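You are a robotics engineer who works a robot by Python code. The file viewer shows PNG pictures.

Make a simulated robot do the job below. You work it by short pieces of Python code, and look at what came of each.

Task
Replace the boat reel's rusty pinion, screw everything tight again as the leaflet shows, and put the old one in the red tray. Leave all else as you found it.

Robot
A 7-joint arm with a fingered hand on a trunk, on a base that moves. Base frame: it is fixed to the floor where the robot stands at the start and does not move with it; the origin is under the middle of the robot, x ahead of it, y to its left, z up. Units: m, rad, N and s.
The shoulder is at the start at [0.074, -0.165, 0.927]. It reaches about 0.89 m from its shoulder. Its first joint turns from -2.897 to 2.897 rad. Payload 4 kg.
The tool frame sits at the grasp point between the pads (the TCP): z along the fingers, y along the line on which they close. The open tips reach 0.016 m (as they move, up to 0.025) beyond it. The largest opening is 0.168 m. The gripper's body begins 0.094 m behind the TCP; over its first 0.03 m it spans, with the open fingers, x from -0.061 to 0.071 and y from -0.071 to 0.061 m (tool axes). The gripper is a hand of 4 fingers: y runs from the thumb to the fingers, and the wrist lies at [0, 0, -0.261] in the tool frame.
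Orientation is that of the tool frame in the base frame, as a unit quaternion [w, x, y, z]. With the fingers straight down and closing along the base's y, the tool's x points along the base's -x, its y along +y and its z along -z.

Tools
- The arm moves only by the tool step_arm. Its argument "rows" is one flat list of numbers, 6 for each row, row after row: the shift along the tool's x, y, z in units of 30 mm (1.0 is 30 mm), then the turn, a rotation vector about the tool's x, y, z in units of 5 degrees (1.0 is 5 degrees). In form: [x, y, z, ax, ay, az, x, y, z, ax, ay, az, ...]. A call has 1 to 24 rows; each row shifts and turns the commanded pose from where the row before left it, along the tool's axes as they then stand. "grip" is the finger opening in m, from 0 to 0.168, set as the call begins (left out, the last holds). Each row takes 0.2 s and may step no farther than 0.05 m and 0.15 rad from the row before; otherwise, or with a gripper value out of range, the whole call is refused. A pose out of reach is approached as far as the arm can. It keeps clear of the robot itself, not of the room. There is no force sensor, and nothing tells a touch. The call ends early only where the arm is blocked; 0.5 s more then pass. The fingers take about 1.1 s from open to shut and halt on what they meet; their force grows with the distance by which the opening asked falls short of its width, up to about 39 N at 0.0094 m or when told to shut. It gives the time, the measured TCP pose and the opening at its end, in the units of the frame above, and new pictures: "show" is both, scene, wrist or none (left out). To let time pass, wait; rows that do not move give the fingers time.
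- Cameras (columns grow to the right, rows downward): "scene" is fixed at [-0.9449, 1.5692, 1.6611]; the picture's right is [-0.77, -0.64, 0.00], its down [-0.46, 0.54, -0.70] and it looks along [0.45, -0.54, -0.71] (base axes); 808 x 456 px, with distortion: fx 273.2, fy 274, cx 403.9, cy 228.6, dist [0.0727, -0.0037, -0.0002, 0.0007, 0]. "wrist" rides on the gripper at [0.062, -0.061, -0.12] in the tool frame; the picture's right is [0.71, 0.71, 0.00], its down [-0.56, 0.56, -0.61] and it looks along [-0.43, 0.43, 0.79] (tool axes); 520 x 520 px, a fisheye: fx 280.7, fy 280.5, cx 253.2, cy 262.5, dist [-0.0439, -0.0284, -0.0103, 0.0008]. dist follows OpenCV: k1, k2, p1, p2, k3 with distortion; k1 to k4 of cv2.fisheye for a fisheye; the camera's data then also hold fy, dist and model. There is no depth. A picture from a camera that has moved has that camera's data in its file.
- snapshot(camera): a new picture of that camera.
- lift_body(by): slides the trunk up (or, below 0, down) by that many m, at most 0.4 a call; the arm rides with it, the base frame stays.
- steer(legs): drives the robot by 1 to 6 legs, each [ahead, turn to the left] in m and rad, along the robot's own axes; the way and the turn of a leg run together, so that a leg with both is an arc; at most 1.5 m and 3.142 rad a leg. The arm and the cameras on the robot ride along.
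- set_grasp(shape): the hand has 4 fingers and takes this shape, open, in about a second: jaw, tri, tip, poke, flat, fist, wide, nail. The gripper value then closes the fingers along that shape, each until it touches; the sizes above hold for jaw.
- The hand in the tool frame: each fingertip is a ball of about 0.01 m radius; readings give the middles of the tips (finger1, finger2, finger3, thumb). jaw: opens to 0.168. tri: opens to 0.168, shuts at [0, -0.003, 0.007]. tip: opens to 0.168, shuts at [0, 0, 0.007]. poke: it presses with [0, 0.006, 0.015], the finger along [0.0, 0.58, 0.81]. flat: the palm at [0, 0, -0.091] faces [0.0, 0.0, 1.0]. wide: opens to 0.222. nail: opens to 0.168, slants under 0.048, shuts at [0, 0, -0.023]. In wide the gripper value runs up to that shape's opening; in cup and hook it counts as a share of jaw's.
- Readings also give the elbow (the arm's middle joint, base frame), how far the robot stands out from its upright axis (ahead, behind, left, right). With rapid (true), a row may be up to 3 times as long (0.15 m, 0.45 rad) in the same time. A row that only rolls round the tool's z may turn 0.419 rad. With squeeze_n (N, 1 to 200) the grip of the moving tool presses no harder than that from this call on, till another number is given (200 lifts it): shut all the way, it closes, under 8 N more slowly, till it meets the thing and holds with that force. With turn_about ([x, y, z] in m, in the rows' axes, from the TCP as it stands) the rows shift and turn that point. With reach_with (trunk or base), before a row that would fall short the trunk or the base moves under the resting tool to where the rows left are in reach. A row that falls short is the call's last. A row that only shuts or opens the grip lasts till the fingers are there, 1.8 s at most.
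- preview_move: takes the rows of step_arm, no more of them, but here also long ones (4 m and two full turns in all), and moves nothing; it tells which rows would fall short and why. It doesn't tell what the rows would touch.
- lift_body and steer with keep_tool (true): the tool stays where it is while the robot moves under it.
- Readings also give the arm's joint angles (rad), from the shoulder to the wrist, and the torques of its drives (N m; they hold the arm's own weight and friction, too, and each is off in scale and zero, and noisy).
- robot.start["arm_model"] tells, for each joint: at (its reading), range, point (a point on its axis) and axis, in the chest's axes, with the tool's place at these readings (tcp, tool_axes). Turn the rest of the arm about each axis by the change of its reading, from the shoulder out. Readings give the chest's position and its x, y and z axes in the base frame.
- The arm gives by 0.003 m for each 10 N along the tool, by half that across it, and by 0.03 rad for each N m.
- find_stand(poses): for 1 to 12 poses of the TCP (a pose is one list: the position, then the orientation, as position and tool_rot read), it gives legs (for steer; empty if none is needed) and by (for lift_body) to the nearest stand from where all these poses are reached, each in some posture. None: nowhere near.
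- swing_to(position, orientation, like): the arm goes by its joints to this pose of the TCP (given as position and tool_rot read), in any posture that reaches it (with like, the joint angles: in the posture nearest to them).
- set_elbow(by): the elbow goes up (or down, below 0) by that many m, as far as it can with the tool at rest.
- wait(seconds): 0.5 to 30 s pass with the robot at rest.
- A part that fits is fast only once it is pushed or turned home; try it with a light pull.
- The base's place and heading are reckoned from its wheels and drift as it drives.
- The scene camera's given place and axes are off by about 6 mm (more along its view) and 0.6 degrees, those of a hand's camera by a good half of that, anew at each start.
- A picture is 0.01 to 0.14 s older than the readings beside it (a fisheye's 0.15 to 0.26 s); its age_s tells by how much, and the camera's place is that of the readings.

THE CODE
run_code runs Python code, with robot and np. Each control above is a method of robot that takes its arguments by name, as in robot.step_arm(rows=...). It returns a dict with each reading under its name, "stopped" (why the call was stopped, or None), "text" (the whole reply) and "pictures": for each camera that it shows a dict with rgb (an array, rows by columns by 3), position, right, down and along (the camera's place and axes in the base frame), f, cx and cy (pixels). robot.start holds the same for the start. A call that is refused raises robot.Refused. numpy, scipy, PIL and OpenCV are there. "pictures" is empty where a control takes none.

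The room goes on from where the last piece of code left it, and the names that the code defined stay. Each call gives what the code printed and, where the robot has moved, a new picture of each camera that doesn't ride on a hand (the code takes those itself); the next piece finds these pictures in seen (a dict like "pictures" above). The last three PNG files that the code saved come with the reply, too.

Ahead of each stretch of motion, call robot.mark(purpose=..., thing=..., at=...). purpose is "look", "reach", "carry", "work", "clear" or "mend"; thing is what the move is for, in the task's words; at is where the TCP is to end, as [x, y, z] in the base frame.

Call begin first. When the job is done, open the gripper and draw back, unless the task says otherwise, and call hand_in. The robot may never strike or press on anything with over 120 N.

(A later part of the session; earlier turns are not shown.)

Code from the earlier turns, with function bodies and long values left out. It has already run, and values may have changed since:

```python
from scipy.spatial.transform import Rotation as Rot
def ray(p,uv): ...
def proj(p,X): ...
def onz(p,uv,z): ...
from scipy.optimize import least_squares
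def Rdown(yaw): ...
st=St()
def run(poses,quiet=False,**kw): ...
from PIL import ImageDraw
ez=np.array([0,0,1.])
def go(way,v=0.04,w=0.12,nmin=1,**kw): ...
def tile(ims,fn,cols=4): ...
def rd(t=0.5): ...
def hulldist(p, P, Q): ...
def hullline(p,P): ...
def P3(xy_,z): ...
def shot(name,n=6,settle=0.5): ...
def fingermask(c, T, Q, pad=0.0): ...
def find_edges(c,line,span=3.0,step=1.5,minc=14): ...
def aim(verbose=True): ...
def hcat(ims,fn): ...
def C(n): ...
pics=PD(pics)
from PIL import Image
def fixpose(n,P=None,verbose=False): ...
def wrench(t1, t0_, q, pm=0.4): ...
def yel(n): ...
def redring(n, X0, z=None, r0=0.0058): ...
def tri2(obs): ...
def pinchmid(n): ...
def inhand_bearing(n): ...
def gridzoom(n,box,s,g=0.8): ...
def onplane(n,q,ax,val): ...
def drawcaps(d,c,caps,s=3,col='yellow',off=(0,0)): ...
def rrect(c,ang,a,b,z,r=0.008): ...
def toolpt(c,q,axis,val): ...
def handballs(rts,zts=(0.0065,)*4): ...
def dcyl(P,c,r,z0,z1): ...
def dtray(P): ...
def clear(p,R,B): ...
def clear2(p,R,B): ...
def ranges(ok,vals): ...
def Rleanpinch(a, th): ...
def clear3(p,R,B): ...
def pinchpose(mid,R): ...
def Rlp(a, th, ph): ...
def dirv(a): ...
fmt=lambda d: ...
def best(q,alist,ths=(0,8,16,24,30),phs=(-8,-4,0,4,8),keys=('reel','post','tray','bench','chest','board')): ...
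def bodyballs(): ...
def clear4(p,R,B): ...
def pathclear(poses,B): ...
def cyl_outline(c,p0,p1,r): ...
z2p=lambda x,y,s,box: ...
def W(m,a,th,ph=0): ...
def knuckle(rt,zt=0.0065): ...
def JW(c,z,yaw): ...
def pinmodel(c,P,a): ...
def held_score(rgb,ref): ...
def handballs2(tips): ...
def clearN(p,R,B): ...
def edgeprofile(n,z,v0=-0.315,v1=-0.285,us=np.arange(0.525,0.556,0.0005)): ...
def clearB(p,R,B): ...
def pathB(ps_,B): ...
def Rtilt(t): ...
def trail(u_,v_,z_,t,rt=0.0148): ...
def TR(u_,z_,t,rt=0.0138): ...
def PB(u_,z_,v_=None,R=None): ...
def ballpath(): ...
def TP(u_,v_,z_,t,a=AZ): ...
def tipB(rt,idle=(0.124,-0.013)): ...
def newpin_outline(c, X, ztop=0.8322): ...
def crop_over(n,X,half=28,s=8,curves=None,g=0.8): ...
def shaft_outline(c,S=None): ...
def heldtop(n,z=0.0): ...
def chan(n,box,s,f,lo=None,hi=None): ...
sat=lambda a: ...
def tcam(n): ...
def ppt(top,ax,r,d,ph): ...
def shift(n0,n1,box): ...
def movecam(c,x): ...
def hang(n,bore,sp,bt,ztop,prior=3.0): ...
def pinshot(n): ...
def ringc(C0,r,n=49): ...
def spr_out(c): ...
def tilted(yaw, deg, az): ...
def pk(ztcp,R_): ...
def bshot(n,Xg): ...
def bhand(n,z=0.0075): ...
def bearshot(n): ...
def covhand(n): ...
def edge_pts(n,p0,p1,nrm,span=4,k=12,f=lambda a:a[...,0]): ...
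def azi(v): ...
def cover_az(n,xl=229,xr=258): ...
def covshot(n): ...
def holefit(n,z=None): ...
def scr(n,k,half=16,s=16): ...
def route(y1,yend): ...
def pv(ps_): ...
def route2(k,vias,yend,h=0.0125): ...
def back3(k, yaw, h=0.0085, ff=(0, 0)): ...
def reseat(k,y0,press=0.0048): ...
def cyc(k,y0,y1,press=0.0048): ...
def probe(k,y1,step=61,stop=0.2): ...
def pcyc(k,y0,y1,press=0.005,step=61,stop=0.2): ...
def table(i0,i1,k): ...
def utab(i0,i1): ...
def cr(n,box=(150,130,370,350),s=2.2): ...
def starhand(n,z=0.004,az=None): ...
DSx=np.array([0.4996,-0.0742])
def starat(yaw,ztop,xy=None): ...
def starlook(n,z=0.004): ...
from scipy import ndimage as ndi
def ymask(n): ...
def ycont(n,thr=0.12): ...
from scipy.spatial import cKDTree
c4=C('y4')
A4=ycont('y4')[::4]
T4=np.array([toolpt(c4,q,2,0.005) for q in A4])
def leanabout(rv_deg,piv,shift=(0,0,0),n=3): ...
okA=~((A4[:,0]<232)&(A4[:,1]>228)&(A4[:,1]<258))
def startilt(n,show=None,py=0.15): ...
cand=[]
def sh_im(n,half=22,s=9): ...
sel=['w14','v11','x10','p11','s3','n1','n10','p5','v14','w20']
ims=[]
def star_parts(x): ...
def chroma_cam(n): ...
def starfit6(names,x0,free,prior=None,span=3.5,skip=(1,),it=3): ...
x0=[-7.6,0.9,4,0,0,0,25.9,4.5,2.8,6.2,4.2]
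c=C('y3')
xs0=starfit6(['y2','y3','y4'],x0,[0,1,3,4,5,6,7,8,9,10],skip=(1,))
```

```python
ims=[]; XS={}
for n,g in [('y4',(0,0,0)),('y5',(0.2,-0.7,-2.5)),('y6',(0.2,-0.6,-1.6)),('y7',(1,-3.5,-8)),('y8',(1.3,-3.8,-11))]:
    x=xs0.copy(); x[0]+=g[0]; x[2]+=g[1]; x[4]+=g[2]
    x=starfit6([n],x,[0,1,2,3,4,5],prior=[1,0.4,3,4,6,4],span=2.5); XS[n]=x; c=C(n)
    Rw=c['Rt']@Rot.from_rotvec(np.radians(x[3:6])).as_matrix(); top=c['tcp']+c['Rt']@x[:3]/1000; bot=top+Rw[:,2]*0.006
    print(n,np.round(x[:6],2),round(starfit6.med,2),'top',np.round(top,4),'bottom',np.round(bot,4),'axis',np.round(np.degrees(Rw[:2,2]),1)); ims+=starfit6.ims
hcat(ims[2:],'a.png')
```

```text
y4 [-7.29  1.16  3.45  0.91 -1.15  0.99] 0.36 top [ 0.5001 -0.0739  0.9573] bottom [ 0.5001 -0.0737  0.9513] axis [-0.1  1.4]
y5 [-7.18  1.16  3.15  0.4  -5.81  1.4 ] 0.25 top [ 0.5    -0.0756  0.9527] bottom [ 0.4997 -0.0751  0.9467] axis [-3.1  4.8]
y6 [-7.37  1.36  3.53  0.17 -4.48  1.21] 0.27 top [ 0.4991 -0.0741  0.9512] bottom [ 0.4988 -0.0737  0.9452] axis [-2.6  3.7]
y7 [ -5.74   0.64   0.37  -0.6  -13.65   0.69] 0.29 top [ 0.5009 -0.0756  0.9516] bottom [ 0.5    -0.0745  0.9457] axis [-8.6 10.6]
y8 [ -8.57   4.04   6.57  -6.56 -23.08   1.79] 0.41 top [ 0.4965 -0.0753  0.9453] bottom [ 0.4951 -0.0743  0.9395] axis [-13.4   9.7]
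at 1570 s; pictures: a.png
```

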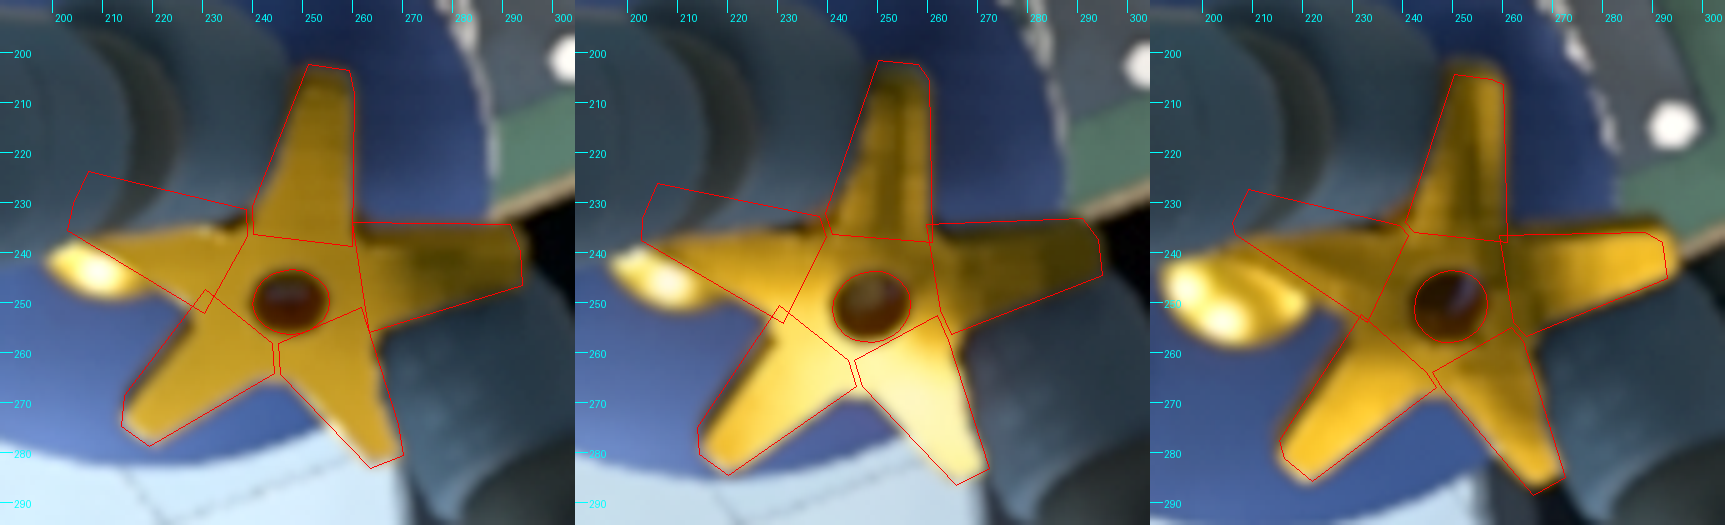

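```python
def starfit6(names,x0,free,prior=None,span=3.5,skip=(1,),it=3,chroma=False):
    x=np.array(x0,float); free=list(free); cams={n:chroma_cam(n) for n in names}
    W=lambda c,P:c['tcp']+P@c['Rt'].T
    for k in range(it):
        Q={}
        for n,(c,c2) in cams.items():
            for j,P in enumerate(star_parts(x)):
                if j in skip: continue
                q=find_edges(c if (j==5 or not chroma) else c2,hullline(c,W(c,P)),span if k==0 else 2.0,step=1.0)
                if j<5 and len(q):
                    X=np.array([toolpt(c,u,2,(x[2]+x[7]/2)/1000) for u in q])*1000; q=q[np.linalg.norm(X[:,:2]-x[:2],axis=1)>15]
                Q[n,j]=q
        def f(y):
            z=x.copy(); z[free]=y; M=star_parts(z); o=[hulldist(cams[n][0],W(cams[n][0],M[j]),q) for (n,j),q in Q.items() if len(q)]
            if prior is not None:
                e=(y-np.array(x0)[free])/np.array(prior); o+= [e/4]*16
            return np.concatenate(o)
        s=least_squares(f,x[free],loss='cauchy',f_scale=0.5); x[free]=s.x
    ims=[]
    for n,(c,c2) in cams.items():
        box=[190,190,305,295]; im=gridzoom(n,box,5); d=ImageDraw.Draw(im)
        for P in star_parts(x):
            u=proj(c,hullline(c,W(c,P))); d.line([((a+.5-box[0])*5,(b+.5-box[1])*5) for a,b in u],fill='red')
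        ims.append(im)
    starfit6.ims=ims; starfit6.med=np.median(np.abs(s.fun)); return x
xs1=starfit6(['y3','y4'],xs0,[0,1,3,4,5,6,7,8,9],chroma=True); print(np.round(xs1,2),starfit6.med)
def starrep(n,g):
    x=xs1.copy(); x[0]+=g[0]; x[2]+=g[1]; x[4]+=g[2]
    x=starfit6([n],x,[0,1,2,3,4,5],prior=[1,0.1,3,2,6,4],span=2.5,chroma=True); XS[n]=x; c=C(n)
    Rw=c['Rt']@Rot.from_rotvec(np.radians(x[3:6])).as_matrix(); top=c['tcp']+c['Rt']@x[:3]/1000; bot=top+Rw[:,2]*0.006
    print(n,np.round(x[:6],2),round(starfit6.med,2),'top',np.round(top,4),'bottom',np.round(bot,4),'axis',np.round(np.degrees(Rw[:2,2]),1)); return starfit6.ims[0]
ims=[starrep(n,g) for n,g in [('y4',(0,0,0)),('y5',(0.2,-0.7,-2.5)),('y6',(0.2,-0.6,-1.6)),('y7',(1,-3.5,-12)),('y8',(1.3,-3.8,-14))]]
hcat(ims[2:],'a.png')
```

```text
[-7.63  1.33  4.   -0.29 -1.55  0.94 25.48  4.91  2.46  5.5   4.22] 0.3512755612549512
y4 [-7.59  1.33  3.89  0.05 -2.31  1.27] 0.21 top [ 0.4998 -0.0737  0.9569] bottom [ 0.4997 -0.0736  0.9509] axis [-1.4  1.8]
y5 [-7.29  1.33  3.48 -0.29 -5.93  1.31] 0.21 top [ 0.4998 -0.0756  0.9523] bottom [ 0.4994 -0.0751  0.9464] axis [-3.8  4.5]
y6 [-7.38  1.33  3.55  0.03 -4.89  1.12] 0.17 top [ 0.4991 -0.0741  0.9512] bottom [ 0.4988 -0.0737  0.9452] axis [-2.9  3.9]
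y7 [ -6.26   1.35   1.45  -1.14 -15.32   0.77] 0.14 top [ 0.5    -0.0756  0.9505] bottom [ 0.4989 -0.0744  0.9447] axis [-9.9 11.6]
y8 [ -5.79   1.28   0.74  -3.93 -18.96   1.07] 0.3 top [ 0.4998 -0.0754  0.9515] bottom [ 0.4988 -0.0746  0.9456] axis [-9.1  7.9]
at 1570 s; pictures: a.png
```

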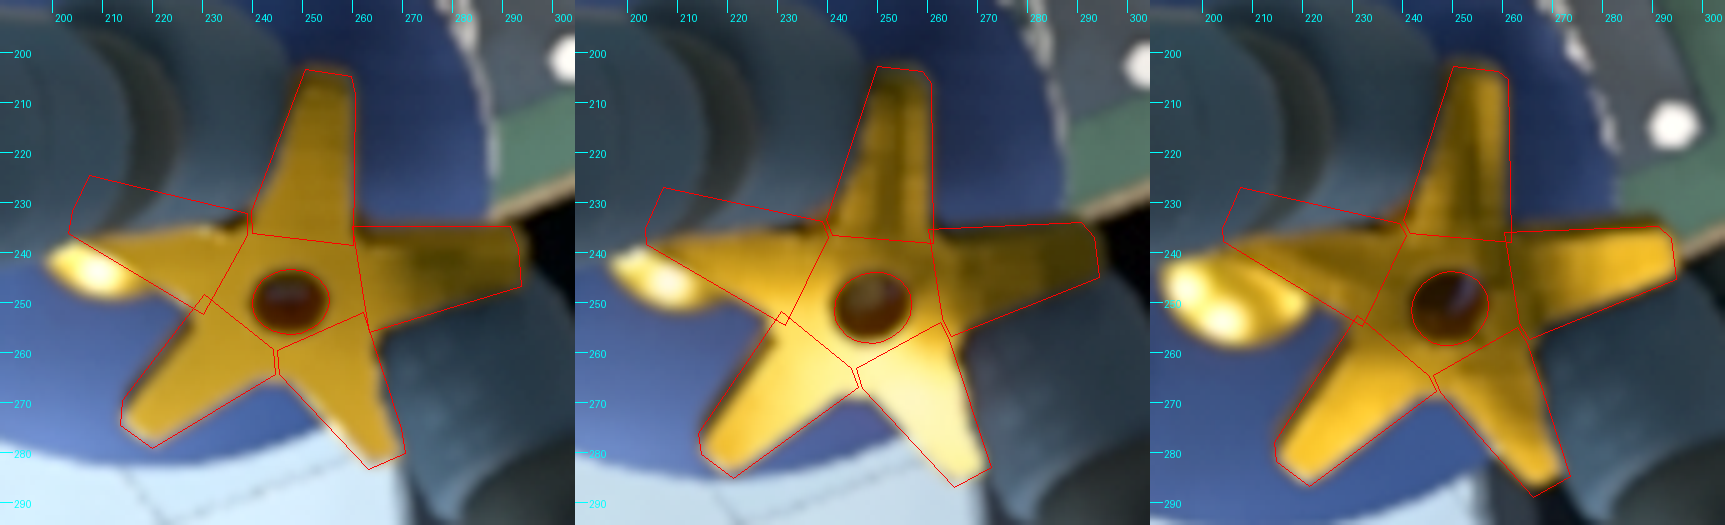

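```python
def holeview(n,x,sxy,ztop=0.9458,ss=4,box=(236,239,260,262),depth=0.0057,rh=0.00425):
    c=C(n); u,v=np.meshgrid((np.arange((box[2]-box[0])*ss)+.5)/ss-.5+box[0],(np.arange((box[3]-box[1])*ss)+.5)/ss-.5+box[1])
    key=(n,box,ss)
    if key not in holeview.cache: holeview.cache[key]=ray(c,np.stack([u.ravel(),v.ravel()],1))
    d=holeview.cache[key]; o=c['position']
    Rw=c['Rt']@Rot.from_rotvec(np.radians(x[3:6])).as_matrix(); top=c['tcp']+c['Rt']@x[:3]/1000; a=Rw[:,2]
    def rad(P,a):
        t=((P-o)@a)/(d@a); return np.linalg.norm(o+d*t[:,None]-P,axis=1)
    sg=lambda e:1/(1+np.exp(-np.clip(e/0.00006,-30,30)))
    vis=sg(rh-rad(top,a))*sg(rh-rad(top+a*depth,a))
    if sxy is not None:
        for dz,r_ in((0,0.0034),(0.0006,0.004),(0.002,0.004),(0.004,0.004)): vis=vis*sg(rad(P3(sxy,ztop-dz),ez)-r_)
    im=ndi.gaussian_filter(vis.reshape(u.shape),1.15*ss); return im.reshape(box[3]-box[1],ss,box[2]-box[0],ss).mean((1,3))
holeview.cache={}
def blue(n,box=(236,239,260,262)):
    a=np.asarray(pics[n]['rgb'],float)[box[1]:box[3],box[0]:box[2]]; return a[...,2]-0.15*a[...,0]
def holefit(n,x,k=None):
    B=blue(n); c=C(n); Rw=c['Rt']@Rot.from_rotvec(np.radians(x[3:6])).as_matrix(); top=c['tcp']+c['Rt']@x[:3]/1000; bot=top+Rw[:,2]*0.0057
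    m=holeview(n,x,None,depth=0.0001)>0.6
    def f(y): return (holeview(n,x,bot[:2]+y[:2]/1000)*k+y[2]-B)[m]
    s=min((least_squares(f,[a,b,8],diff_step=None,x_scale=[1,1,10]) for a,b in((0,0),(1,1),(0,1.5))),key=lambda s:s.cost)
    print(n,'shaft - hole bottom, mm',np.round(s.x[:2],2),'shaft',np.round(bot[:2]+s.x[:2]/1000,4),'rms',np.sqrt(np.mean(s.fun**2)).round(1),'tool',np.round(np.r_[s.x[:2],0]@Rdown(126),2)[:2])
    return np.hstack([np.clip(B*3,0,255),np.clip((holeview(n,x,bot[:2]+s.x[:2]/1000)*k+s.x[2])*3,0,255)])
H=holeview('y3',XS['y4'],None); B=blue('y3'); m=holeview('y3',XS['y4'],None,depth=0.0001)>0.6
kk=np.polyfit(H[m],B[m],1); print(kk)
rows=[np.hstack([np.clip(B*3,0,255),np.clip((H*kk[0]+kk[1])*3,0,255)])]+[holefit(n,XS[n],kk[0]) for n in['y5','y6','y7','y8']]
Image.fromarray(np.hstack(rows).astype(np.uint8)).resize((240*8,23*8),Image.BICUBIC).save('a.png')
c=C('y3'); E=onz(c,np.array([[186,272.0],[220,273],[287,215],[270,175]]),0.905); print(np.linalg.norm(E[:,:2]-[0.4913,-0.0494],axis=1))
```

```text
[ 87.205  -12.3416]
y5 shaft - hole bottom, mm [-1.57  3.01] shaft [ 0.4979 -0.0721] rms 8.7 tool [-3.36 -0.49]
y6 shaft - hole bottom, mm [-2.36  0.27] shaft [ 0.4964 -0.0734] rms 7.9 tool [-1.61  1.75]
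y7 shaft - hole bottom, mm [-3.93  0.24] shaft [ 0.495  -0.0742] rms 8.0 tool [-2.51  3.04]
y8 shaft - hole bottom, mm [-2.98  0.95] shaft [ 0.4959 -0.0737] rms 9.2 tool [-2.52  1.85]
[0.0627 0.0547 0.051  0.0501]
at 1570 s; pictures: a.png
```

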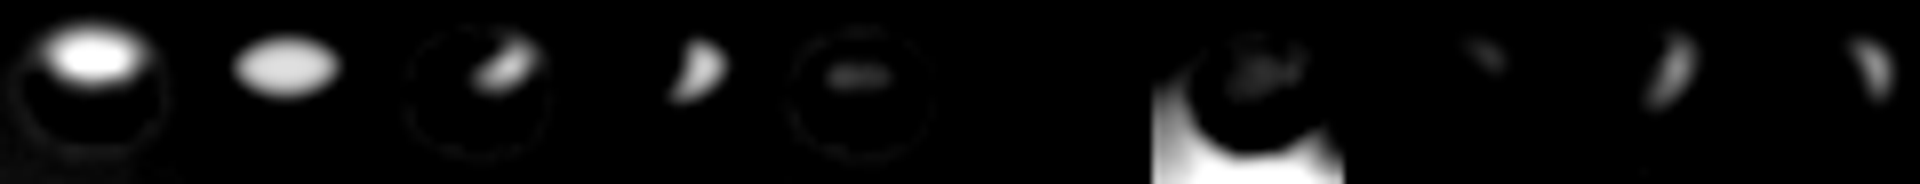

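```python
def blue(n,box=(236,239,260,262)):
    a=np.asarray(pics[n]['rgb'],float)[box[1]:box[3],box[0]:box[2]]; return np.clip(a[...,2]-0.25*a[...,0],0,None)
def xadj(x,y): z=x.copy(); z[0]+=y[0]; z[1]+=y[1]; return z
B=blue('y3')
def f(y): return (holeview('y3',xadj(XS['y4'],y),None,depth=y[2]/1000,rh=y[3]/1000)*y[4]-B).ravel()
s=least_squares(f,[0.3,-0.3,6.5,4.25,95],x_scale=[1,1,1,1,30],diff_step=1e-3); HC=s.x; print(np.round(HC,2),np.sqrt(np.mean(s.fun**2)))
def holefit(n,x,dzs=0.0):
    x=xadj(x,HC); B=blue(n); c=C(n); Rw=c['Rt']@Rot.from_rotvec(np.radians(x[3:6])).as_matrix(); top=c['tcp']+c['Rt']@x[:3]/1000; bot=top+Rw[:,2]*HC[2]/1000
    m=holeview(n,x,None,depth=0.0001)>0.5
    g=lambda y:holeview(n,x,bot[:2]+np.array(y[:2])/1000,ztop=bot[2]+dzs,depth=HC[2]/1000,rh=HC[3]/1000)*HC[4]*0.9
    best=sorted((np.sum((g([a,b])-B)[m]**2),a,b) for a in np.arange(-3,3.1,0.5) for b in np.arange(-2,3.1,0.5))
    s=least_squares(lambda y:(g(y)-B)[m],np.array(best[0][1:])+0.01,diff_step=1e-2)
    print(n,'bottom',np.round(bot,4),'shaft - hole bottom, mm',np.round(s.x[:2],2),'shaft',np.round(bot[:2]+s.x[:2]/1000,4),'rms',np.sqrt(np.mean(s.fun**2)).round(1),'tool',np.round(np.r_[s.x[:2],0]@Rdown(126),2)[:2])
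    return np.vstack([np.clip(B*3,0,255),np.clip(g(s.x)*3,0,255)])
rows=[np.vstack([np.clip(blue('y3')*3,0,255),np.clip((f(HC).reshape(B.shape)+B)*3,0,255)])]+[holefit(n,XS[n],d) for n,d in[('y5',0.0003),('y6',0.0005),('y7',0.001),('y8',0.0008)]]
Image.fromarray(np.hstack(rows).astype(np.uint8)).resize((120*12,46*12),Image.BICUBIC).save('a.png')
```

```text
[ 0.58 -0.62  5.55  3.72 95.48] 1.4825941308158295
y5 bottom [ 0.5003 -0.0752  0.9468] shaft - hole bottom, mm [0.26 1.8 ] shaft [ 0.5005 -0.0735] rms 4.3 tool [-1.3  -1.27]
y6 bottom [ 0.4996 -0.0738  0.9456] shaft - hole bottom, mm [ 0.29 -0.04] shaft [ 0.4999 -0.0739] rms 2.2 tool [ 0.2  -0.21]
y7 bottom [ 0.4998 -0.0746  0.9451] shaft - hole bottom, mm [0.05 0.48] shaft [ 0.4999 -0.0741] rms 2.1 tool [-0.36 -0.32]
y8 bottom [ 0.4997 -0.0747  0.9461] shaft - hole bottom, mm [-0.24  1.28] shaft [ 0.4995 -0.0735] rms 3.5 tool [-1.18 -0.56]
at 1570 s; pictures: a.png
```

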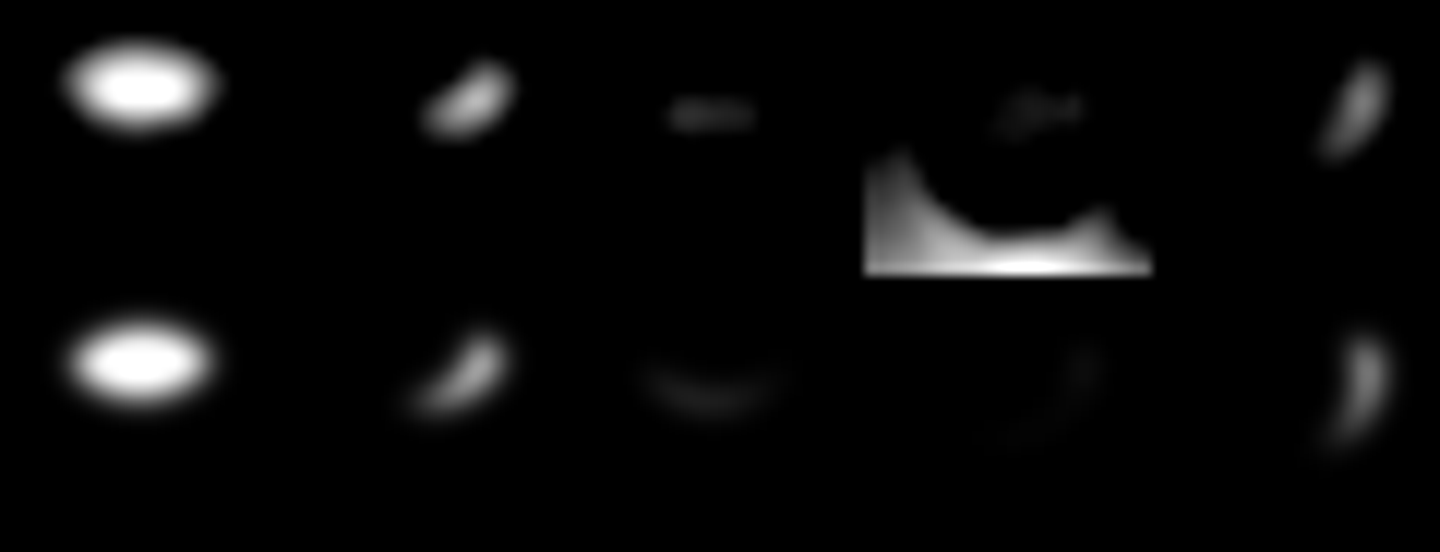

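```python
ims=[]
for n in ['s9','s10','s11','s12','s13','s14','s15','s16','s17','y1']:
    c=C(n); print(n,np.round(c['tcp'],4),pics[n]['last']['clock'],np.round(azi(-c['Rt'][:,0]),1))
    im=gridzoom(n,[190,170,320,300],3); ImageDraw.Draw(im).text((5,370),n,fill='yellow'); ims.append(im)
tile(ims,'a.png',5)
```

```text
s9 [ 0.5001 -0.0886  0.9426] 189.4 122.0
s10 [ 0.577  -0.0233  0.9407] 197.2 122.0
s11 [ 0.5751 -0.0255  0.9436] 205.9 121.9
s12 [ 0.5773 -0.0239  0.9446] 213.6 121.9
s13 [ 0.5012 -0.0862  0.9387] 220.3 83.5
s14 [ 0.5004 -0.0862  0.9789] 223.2 83.5
s15 [0.7128 0.0428 0.8371] 228.1 -42.8
s16 [0.712  0.0442 0.8268] 230.1 -42.8
s17 [0.7108 0.044  0.8264] 232.0 -42.8
y1 [0.7069 0.0528 0.851 ] 1552.3 -41.2
at 1570 s; pictures: a.png
```

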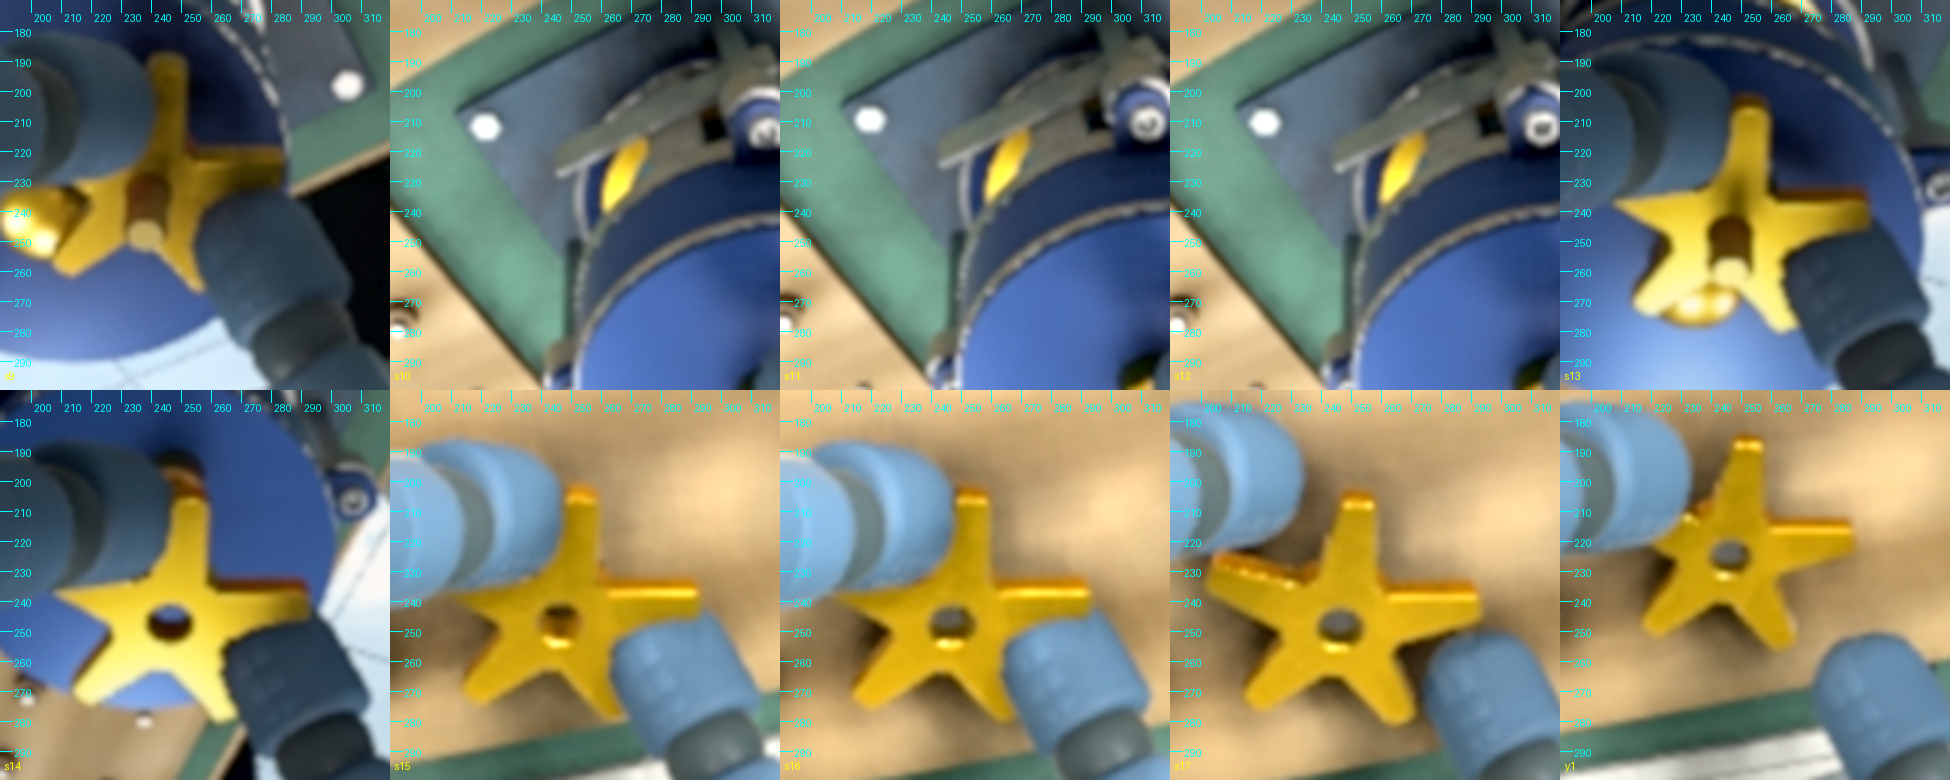

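```python
robot.mark(purpose='mend',thing='star',at=[0.4988,-0.0711,0.9548])
aim(True)
RU=Rdown(126); pA=np.array([0.4988,-0.0711,0.9598])
r=go([(st.p+[0,0,0.004],st.R),(np.array([0.5035,-0.0785,0.9598]),RU),(pA,RU)],v=0.004,w=0.04)
shot('y9'); fixpose('y9',verbose=True); c=C('y9'); print(c['tcp'],'shaft in tool',np.round((P3([0.4999,-0.0737],0.9458)-c['tcp'])@c['Rt']*1000,1))
tq0=np.array(st.last['joint torques']); print(st.last['fingertips'])
starrep('y9',(1.3,-2.8,-16)).save('a.png')
```

```text
aim-tracked mm [0.9 0.5 0. ]
t 1572.4 pos [0.5, -0.0713, 0.9597] err mm [ 1.2 -0.2 -0.1] rot err deg [-0.1   0.05 -0.  ] grip 0.0201 stopped None
y9 ['boltBL', 'boltBR', 'boltFR'] [ 0.4  -0.76  0.03  0.   -0.    0.07] cost 0.9
[ 0.4996 -0.072   0.9592] shaft in tool [ 1.5  0.8 13.4]
[[0.0985, -0.0002, 0.0058], [-0.0004, 0.0184, 0.0073], [-0.0982, 0.0001, 0.0051], [0.0002, -0.0183, 0.0073]]
y9 [ -6.6    1.34   3.33  -3.27 -13.11   1.07] 0.32 top [ 0.4947 -0.0675  0.9558] bottom [ 0.4936 -0.0666  0.95  ] axis [-10.2   8.6]
at 1573 s; pictures: scene, a.png
```

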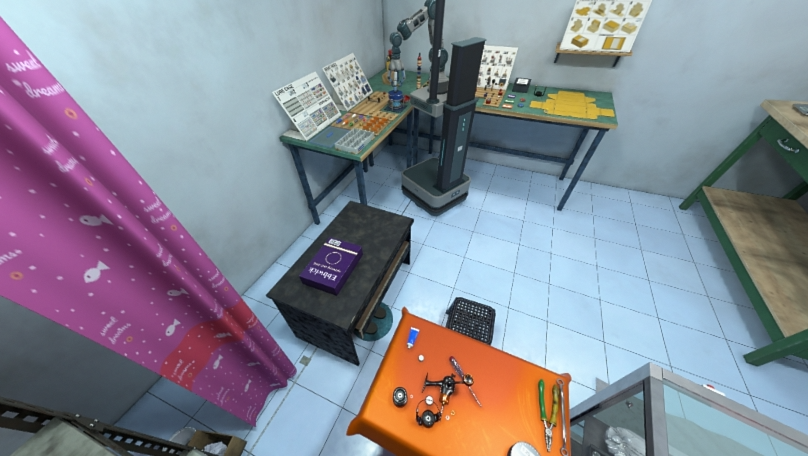

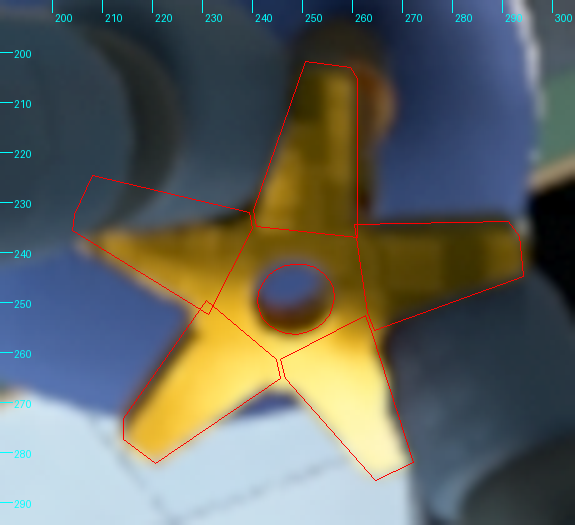

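```python
p0=st.p.copy()
r=run([(p0+[-0.0006,0.0006,-0.001],RU),(p0+[-0.0006,0.0006,-0.0022],RU),(p0+[-0.0006,0.0006,-0.0033],RU),(p0+[-0.0006,0.0006,-0.0044],RU)])
print(wrench(r['joint torques'],tq0,r['joint angles'],pm=0.15)[0])
shot('y10'); fixpose('y10',verbose=True); c=C('y10'); print(c['tcp'],'shaft in tool',np.round((P3([0.4999,-0.0737],0.9458)-c['tcp'])@c['Rt']*1000,1))
r=st.last; print(wrench(r['joint torques'],tq0,r['joint angles'],pm=0.15)[0],r['fingertips'])
starrep('y10',(0.3,0,-3)).save('a.png')
```

```text
t 1574.0 pos [0.4994, -0.0697, 0.9571] err mm [1.2 0.8 1.7] rot err deg [-0.1   0.05 -0.  ] grip 0.0201 stopped None
[-0.18  0.42 -2.97 -0.07 -0.13 -0.03]
y10 ['boltBL', 'boltBR', 'boltFR'] [ 0.18 -1.44 -0.39 -0.01 -0.    0.07] cost 1.8
[ 0.4985 -0.0718  0.9563] shaft in tool [ 2.3 -0.  10.5]
[ 0.02  0.05 -2.29 -0.06 -0.01 -0.01] [[0.0985, -0.0002, 0.0058], [-0.0004, 0.0184, 0.0073], [-0.0982, 0.0001, 0.0051], [0.0002, -0.0183, 0.0073]]
y10 [ -6.65   1.35   3.07  -2.02 -11.85   1.  ] 0.28 top [ 0.4935 -0.0673  0.9532] bottom [ 0.4926 -0.0664  0.9474] axis [-8.5  8.3]
at 1575 s; pictures: scene, a.png
```

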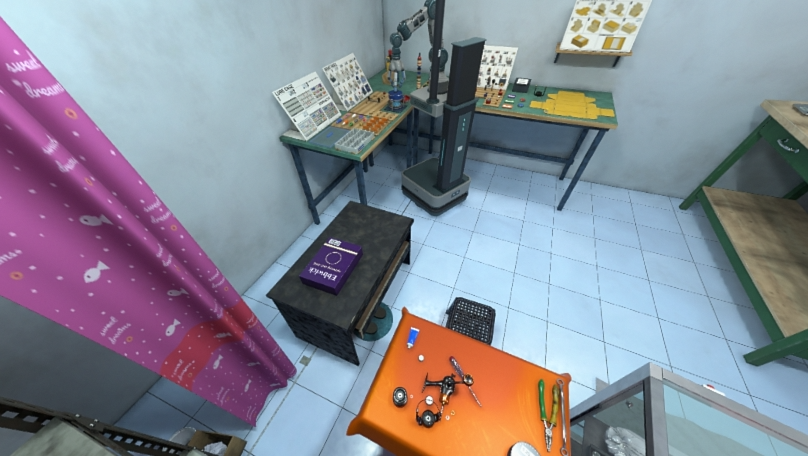

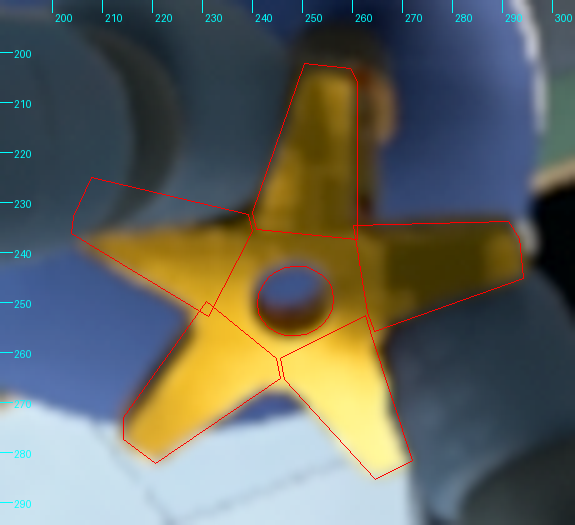

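```python
p0=st.p.copy()
r=run([(p0+[0,0,-0.0007],RU),(p0+[0,0,-0.0014],RU)])
print(wrench(r['joint torques'],tq0,r['joint angles'],pm=0.15)[0])
def sl(n,g):
    shot(n); fixpose(n,verbose=True); c=C(n); print(c['tcp'],'cmd',st.p,'shaft in tool',np.round((P3([0.4999,-0.0737],0.9458)-c['tcp'])@c['Rt']*1000,1))
    r=st.last; print(r['position'],wrench(r['joint torques'],tq0,r['joint angles'],pm=0.15)[0],r['fingertips'])
    starrep(n,g).save('a.png')
sl('y11',(0.3,0,-4))
```

```text
t 1575.3 pos [0.4984, -0.0707, 0.954] err mm [ 0.2 -0.2 -0. ] rot err deg [-0.1   0.05 -0.  ] grip 0.0236 stopped None
[ 0.45  0.63 -4.47 -0.12  0.   -0.  ]
y11 ['boltBL', 'boltBR', 'boltFR'] [ 0.61 -0.75  0.47  0.   -0.    0.08] cost 1.8
[ 0.4984 -0.0717  0.9545] cmd [ 0.4982 -0.0705  0.954 ] shaft in tool [ 2.5 -0.1  8.7]
[0.4983, -0.0707, 0.9539] [ 0.15  0.35 -2.93 -0.09  0.04 -0.02] [[0.0985, -0.0002, 0.0058], [-0.0004, 0.0193, 0.0051], [-0.0982, 0.0001, 0.0051], [-0.0001, -0.0187, 0.0059]]
y11 [-7.11  1.38  2.22 -1.86 -8.87 -0.26] 0.2 top [ 0.493  -0.0668  0.9523] bottom [ 0.4923 -0.0662  0.9464] axis [-6.7  5.9]
at 1576 s; pictures: scene, a.png
```

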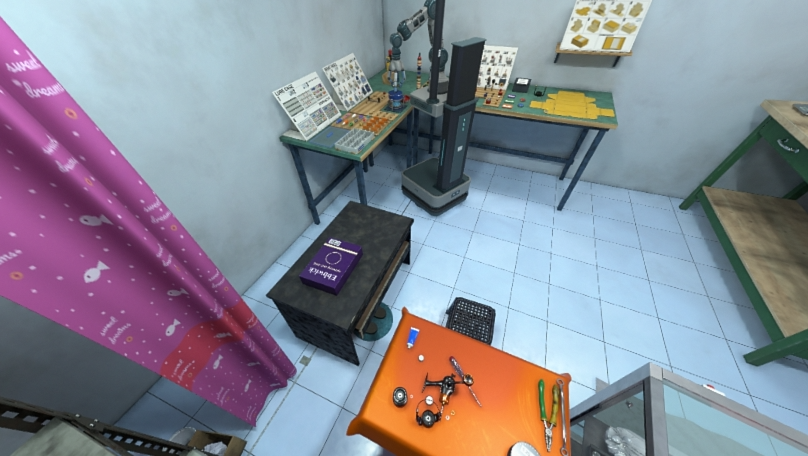

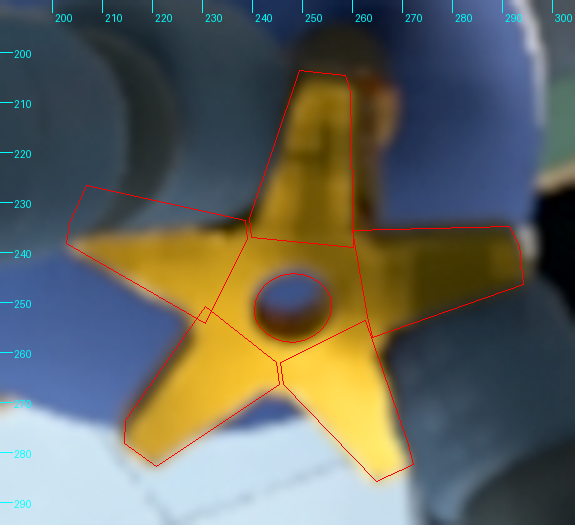

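```python
p0=st.p.copy()
r=run([(p0+[0,0,-0.0007],RU),(p0+[0,0,-0.0014],RU)])
print(wrench(r['joint torques'],tq0,r['joint angles'],pm=0.15)[0])
sl('y12',(0.3,-2,-3))
```

```text
t 1576.4 pos [0.4972, -0.0692, 0.9547] err mm [-1.   1.3  2.1] rot err deg [-0.1   0.05 -0.  ] grip 0.0237 stopped None
[ 0.56  1.07 -7.44 -0.21  0.02 -0.02]
y12 ['boltBL', 'boltBR', 'boltFR'] [ 1.59 -1.91 -0.67  0.   -0.02  0.09] cost 3.3
[ 0.4984 -0.0715  0.9541] cmd [ 0.4982 -0.0705  0.9526] shaft in tool [2.7 0.1 8.3]
[0.4971, -0.0692, 0.9545] [ 0.53  0.37 -5.61 -0.09  0.1  -0.03] [[0.0985, -0.0002, 0.0058], [-0.0004, 0.0193, 0.0051], [-0.0982, 0.0001, 0.0051], [-0.0001, -0.0187, 0.0059]]
y12 [-7.18  1.36  1.29 -0.33 -4.35 -0.64] 0.24 top [ 0.4931 -0.0665  0.9528] bottom [ 0.4928 -0.0662  0.9468] axis [-2.8  3.2]
at 1577 s; pictures: scene, a.png
```

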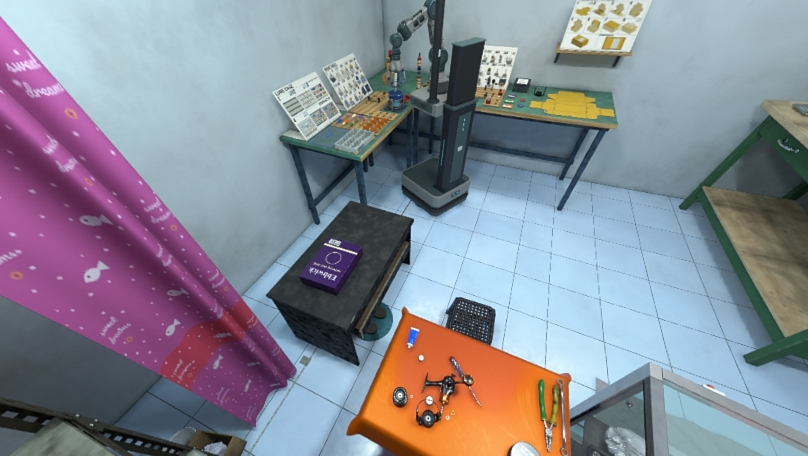

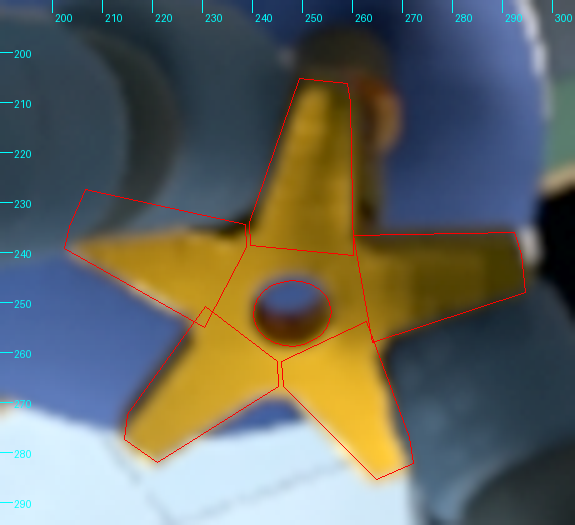

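```python
robot.mark(purpose='carry',thing='star',at=[0.5039,-0.079,0.9385])
RL=RU@Rot.from_rotvec(np.radians([0,2.5,0])).as_matrix()
r=go([(st.p+[0,0,0.0045],RU),(np.array([0.5039,-0.079,0.957]),RL)],v=0.003,w=0.04,grip=0.0,squeeze_n=14)
rd(0.5); tq0=np.array(st.last['joint torques'])
sl('y13',(0.3,-2,-3)); Image.fromarray(holefit('y13',XS['y13'],-0.002).astype(np.uint8)).resize((24*12,46*12),Image.BICUBIC).save('b.png')
```

```text
t 1578.6 pos [0.503, -0.0789, 0.9572] err mm [-0.9  0.1  0.2] rot err deg [-0.35 -0.15 -0.  ] grip 0.0231 stopped None
y13 ['boltBL', 'boltBR', 'boltFR'] [ 0.67 -1.38  0.11  0.   -0.01  0.05] cost 1.0
[ 0.5036 -0.0801  0.9566] cmd [ 0.5039 -0.079   0.957 ] shaft in tool [-7.8 -0.8 10.5]
[0.5032, -0.0787, 0.9571] [ 0.03 -0.11  0.07 -0.   -0.05  0.02] [[0.0985, -0.0002, 0.0058], [0.0001, 0.0189, 0.0063], [-0.0982, 0.0001, 0.0051], [0.0003, -0.018, 0.006]]
y13 [ -5.83   1.32   0.38  -1.89 -10.12   0.3 ] 0.27 top [ 0.4991 -0.0762  0.956 ] bottom [ 0.4985 -0.0757  0.95  ] axis [-5.8  4.8]
y13 bottom [ 0.4994 -0.0758  0.9505] shaft - hole bottom, mm [2.58 0.77] shaft [ 0.5019 -0.075 ] rms 8.7 tool [ 0.89 -2.54]
at 1580 s; pictures: scene, a.png, b.png
```

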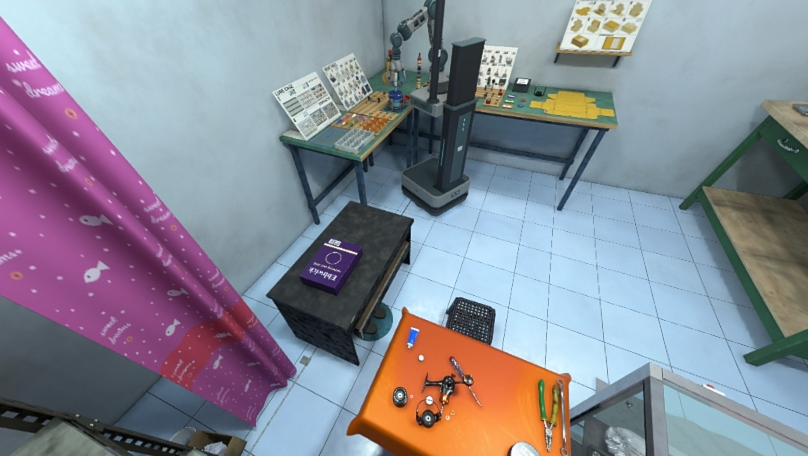

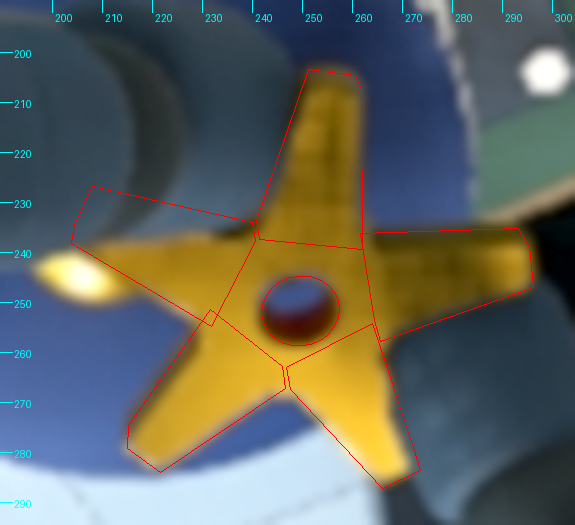

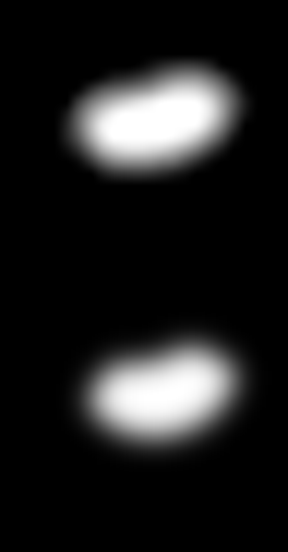

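```python
holefit('y13',XS['y13'],-0.0047)
r=run(leanabout([0.8,5.5,0],[-0.0063,0.0007,0.006],shift=(0.0005,0.0013,-0.0036),n=5))
rd(0.5); tq0=np.array(st.last['joint torques'])
def sl2(n,g):
    sl(n,g); x=xadj(XS[n],HC); c=C(n); Rw=c['Rt']@Rot.from_rotvec(np.radians(x[3:6])).as_matrix(); bot=c['tcp']+c['Rt']@x[:3]/1000+Rw[:,2]*HC[2]/1000
    Image.fromarray(holefit(n,XS[n],min(0.9461-bot[2],0.0008)).astype(np.uint8)).resize((24*12,46*12),Image.BICUBIC).save('b.png')
sl2('y14',(1.5,-3.5,-8))
```

```text
y13 bottom [ 0.4994 -0.0758  0.9505] shaft - hole bottom, mm [0.85 1.01] shaft [ 0.5002 -0.0748] rms 8.7 tool [-0.31 -1.28]
t 1580.9 pos [0.5037, -0.0773, 0.9531] err mm [-0.3 -0.1 -0.9] rot err deg [-0.04 -0.19 -0.01] grip 0.0231 stopped None
y14 ['boltBL', 'boltBR', 'boltFR', 'T3'] [ 0.72 -0.52  0.23  0.   -0.01  0.07] cost 1.1
[ 0.5042 -0.0781  0.9539] cmd [ 0.504  -0.0772  0.954 ] shaft in tool [-7.2  1.   7.1]
[0.5038, -0.0775, 0.953] [-0.04  0.13  0.61 -0.04 -0.05 -0.03] [[0.0985, -0.0002, 0.0058], [0.0001, 0.0189, 0.0063], [-0.0982, 0.0001, 0.0051], [0.0003, -0.018, 0.006]]
y14 [ -5.85   1.31   0.    -1.86 -11.04   1.55] 0.24 top [ 0.4997 -0.0742  0.953 ] bottom [ 0.4995 -0.074   0.947 ] axis [-2.3  1.8]
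y14 bottom [ 0.5003 -0.0741  0.9476] shaft - hole bottom, mm [-1.42 -1.04] shaft [ 0.4989 -0.0752] rms 2.7 tool [0.   1.76]
at 1582 s; pictures: scene, a.png, b.png
```

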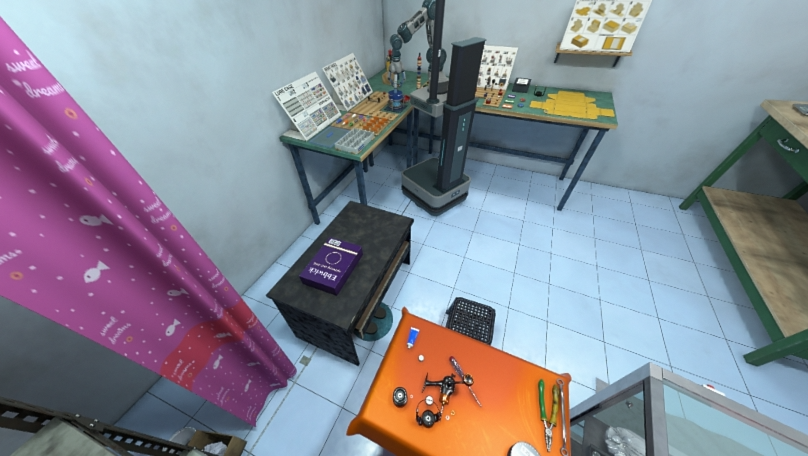

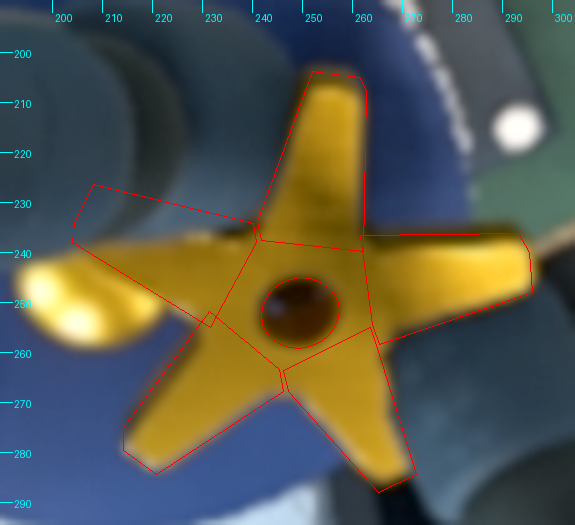

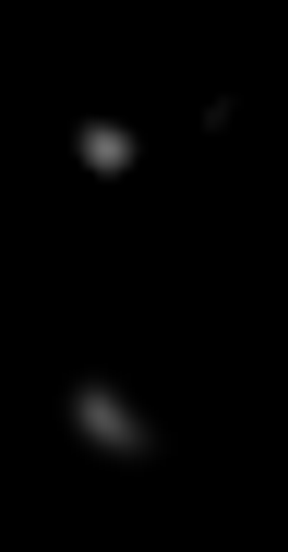

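```python
p0=st.p.copy()
r=run([(p0+[-0.0004,-0.0002,-0.0002],st.R),(p0+[-0.0007,-0.00035,-0.0005],st.R),(p0+[-0.0007,-0.00035,-0.0011],st.R)])
sl2('y15',(1.7,-4,-9))
hcat([gridzoom(n,[235,238,263,266],14,g=0.5) for n in['y14','y15']],'c.png')
```

```text
t 1582.6 pos [0.5035, -0.0773, 0.9534] err mm [0.2 0.3 0.5] rot err deg [-0.14 -0.15 -0.17] grip 0.0228 stopped None
y15 ['boltBL', 'boltBR', 'boltFR', 'T3'] [ 0.09 -0.82 -0.35 -0.   -0.01  0.08] cost 1.4
[ 0.5034 -0.0785  0.9529] cmd [ 0.5033 -0.0776  0.9529] shaft in tool [-6.9  0.1  6.2]
[0.5035, -0.0773, 0.9535] [ 0.43 -0.13 -0.39 -0.07  0.02 -0.03] [[0.0985, -0.0002, 0.0058], [0.0001, 0.0189, 0.0063], [-0.0982, 0.0001, 0.0051], [0.0003, -0.018, 0.006]]
y15 [ -6.26   1.29   0.94  -2.08 -13.03   2.15] 0.24 top [ 0.4988 -0.0743  0.9511] bottom [ 0.4984 -0.074   0.9451] axis [-3.6  3.3]
y15 bottom [ 0.4993 -0.0741  0.9456] shaft - hole bottom, mm [0.92 0.36] shaft [ 0.5002 -0.0737] rms 3.2 tool [ 0.25 -0.96]
at 1583 s; pictures: scene, a.png, b.png, c.png
```

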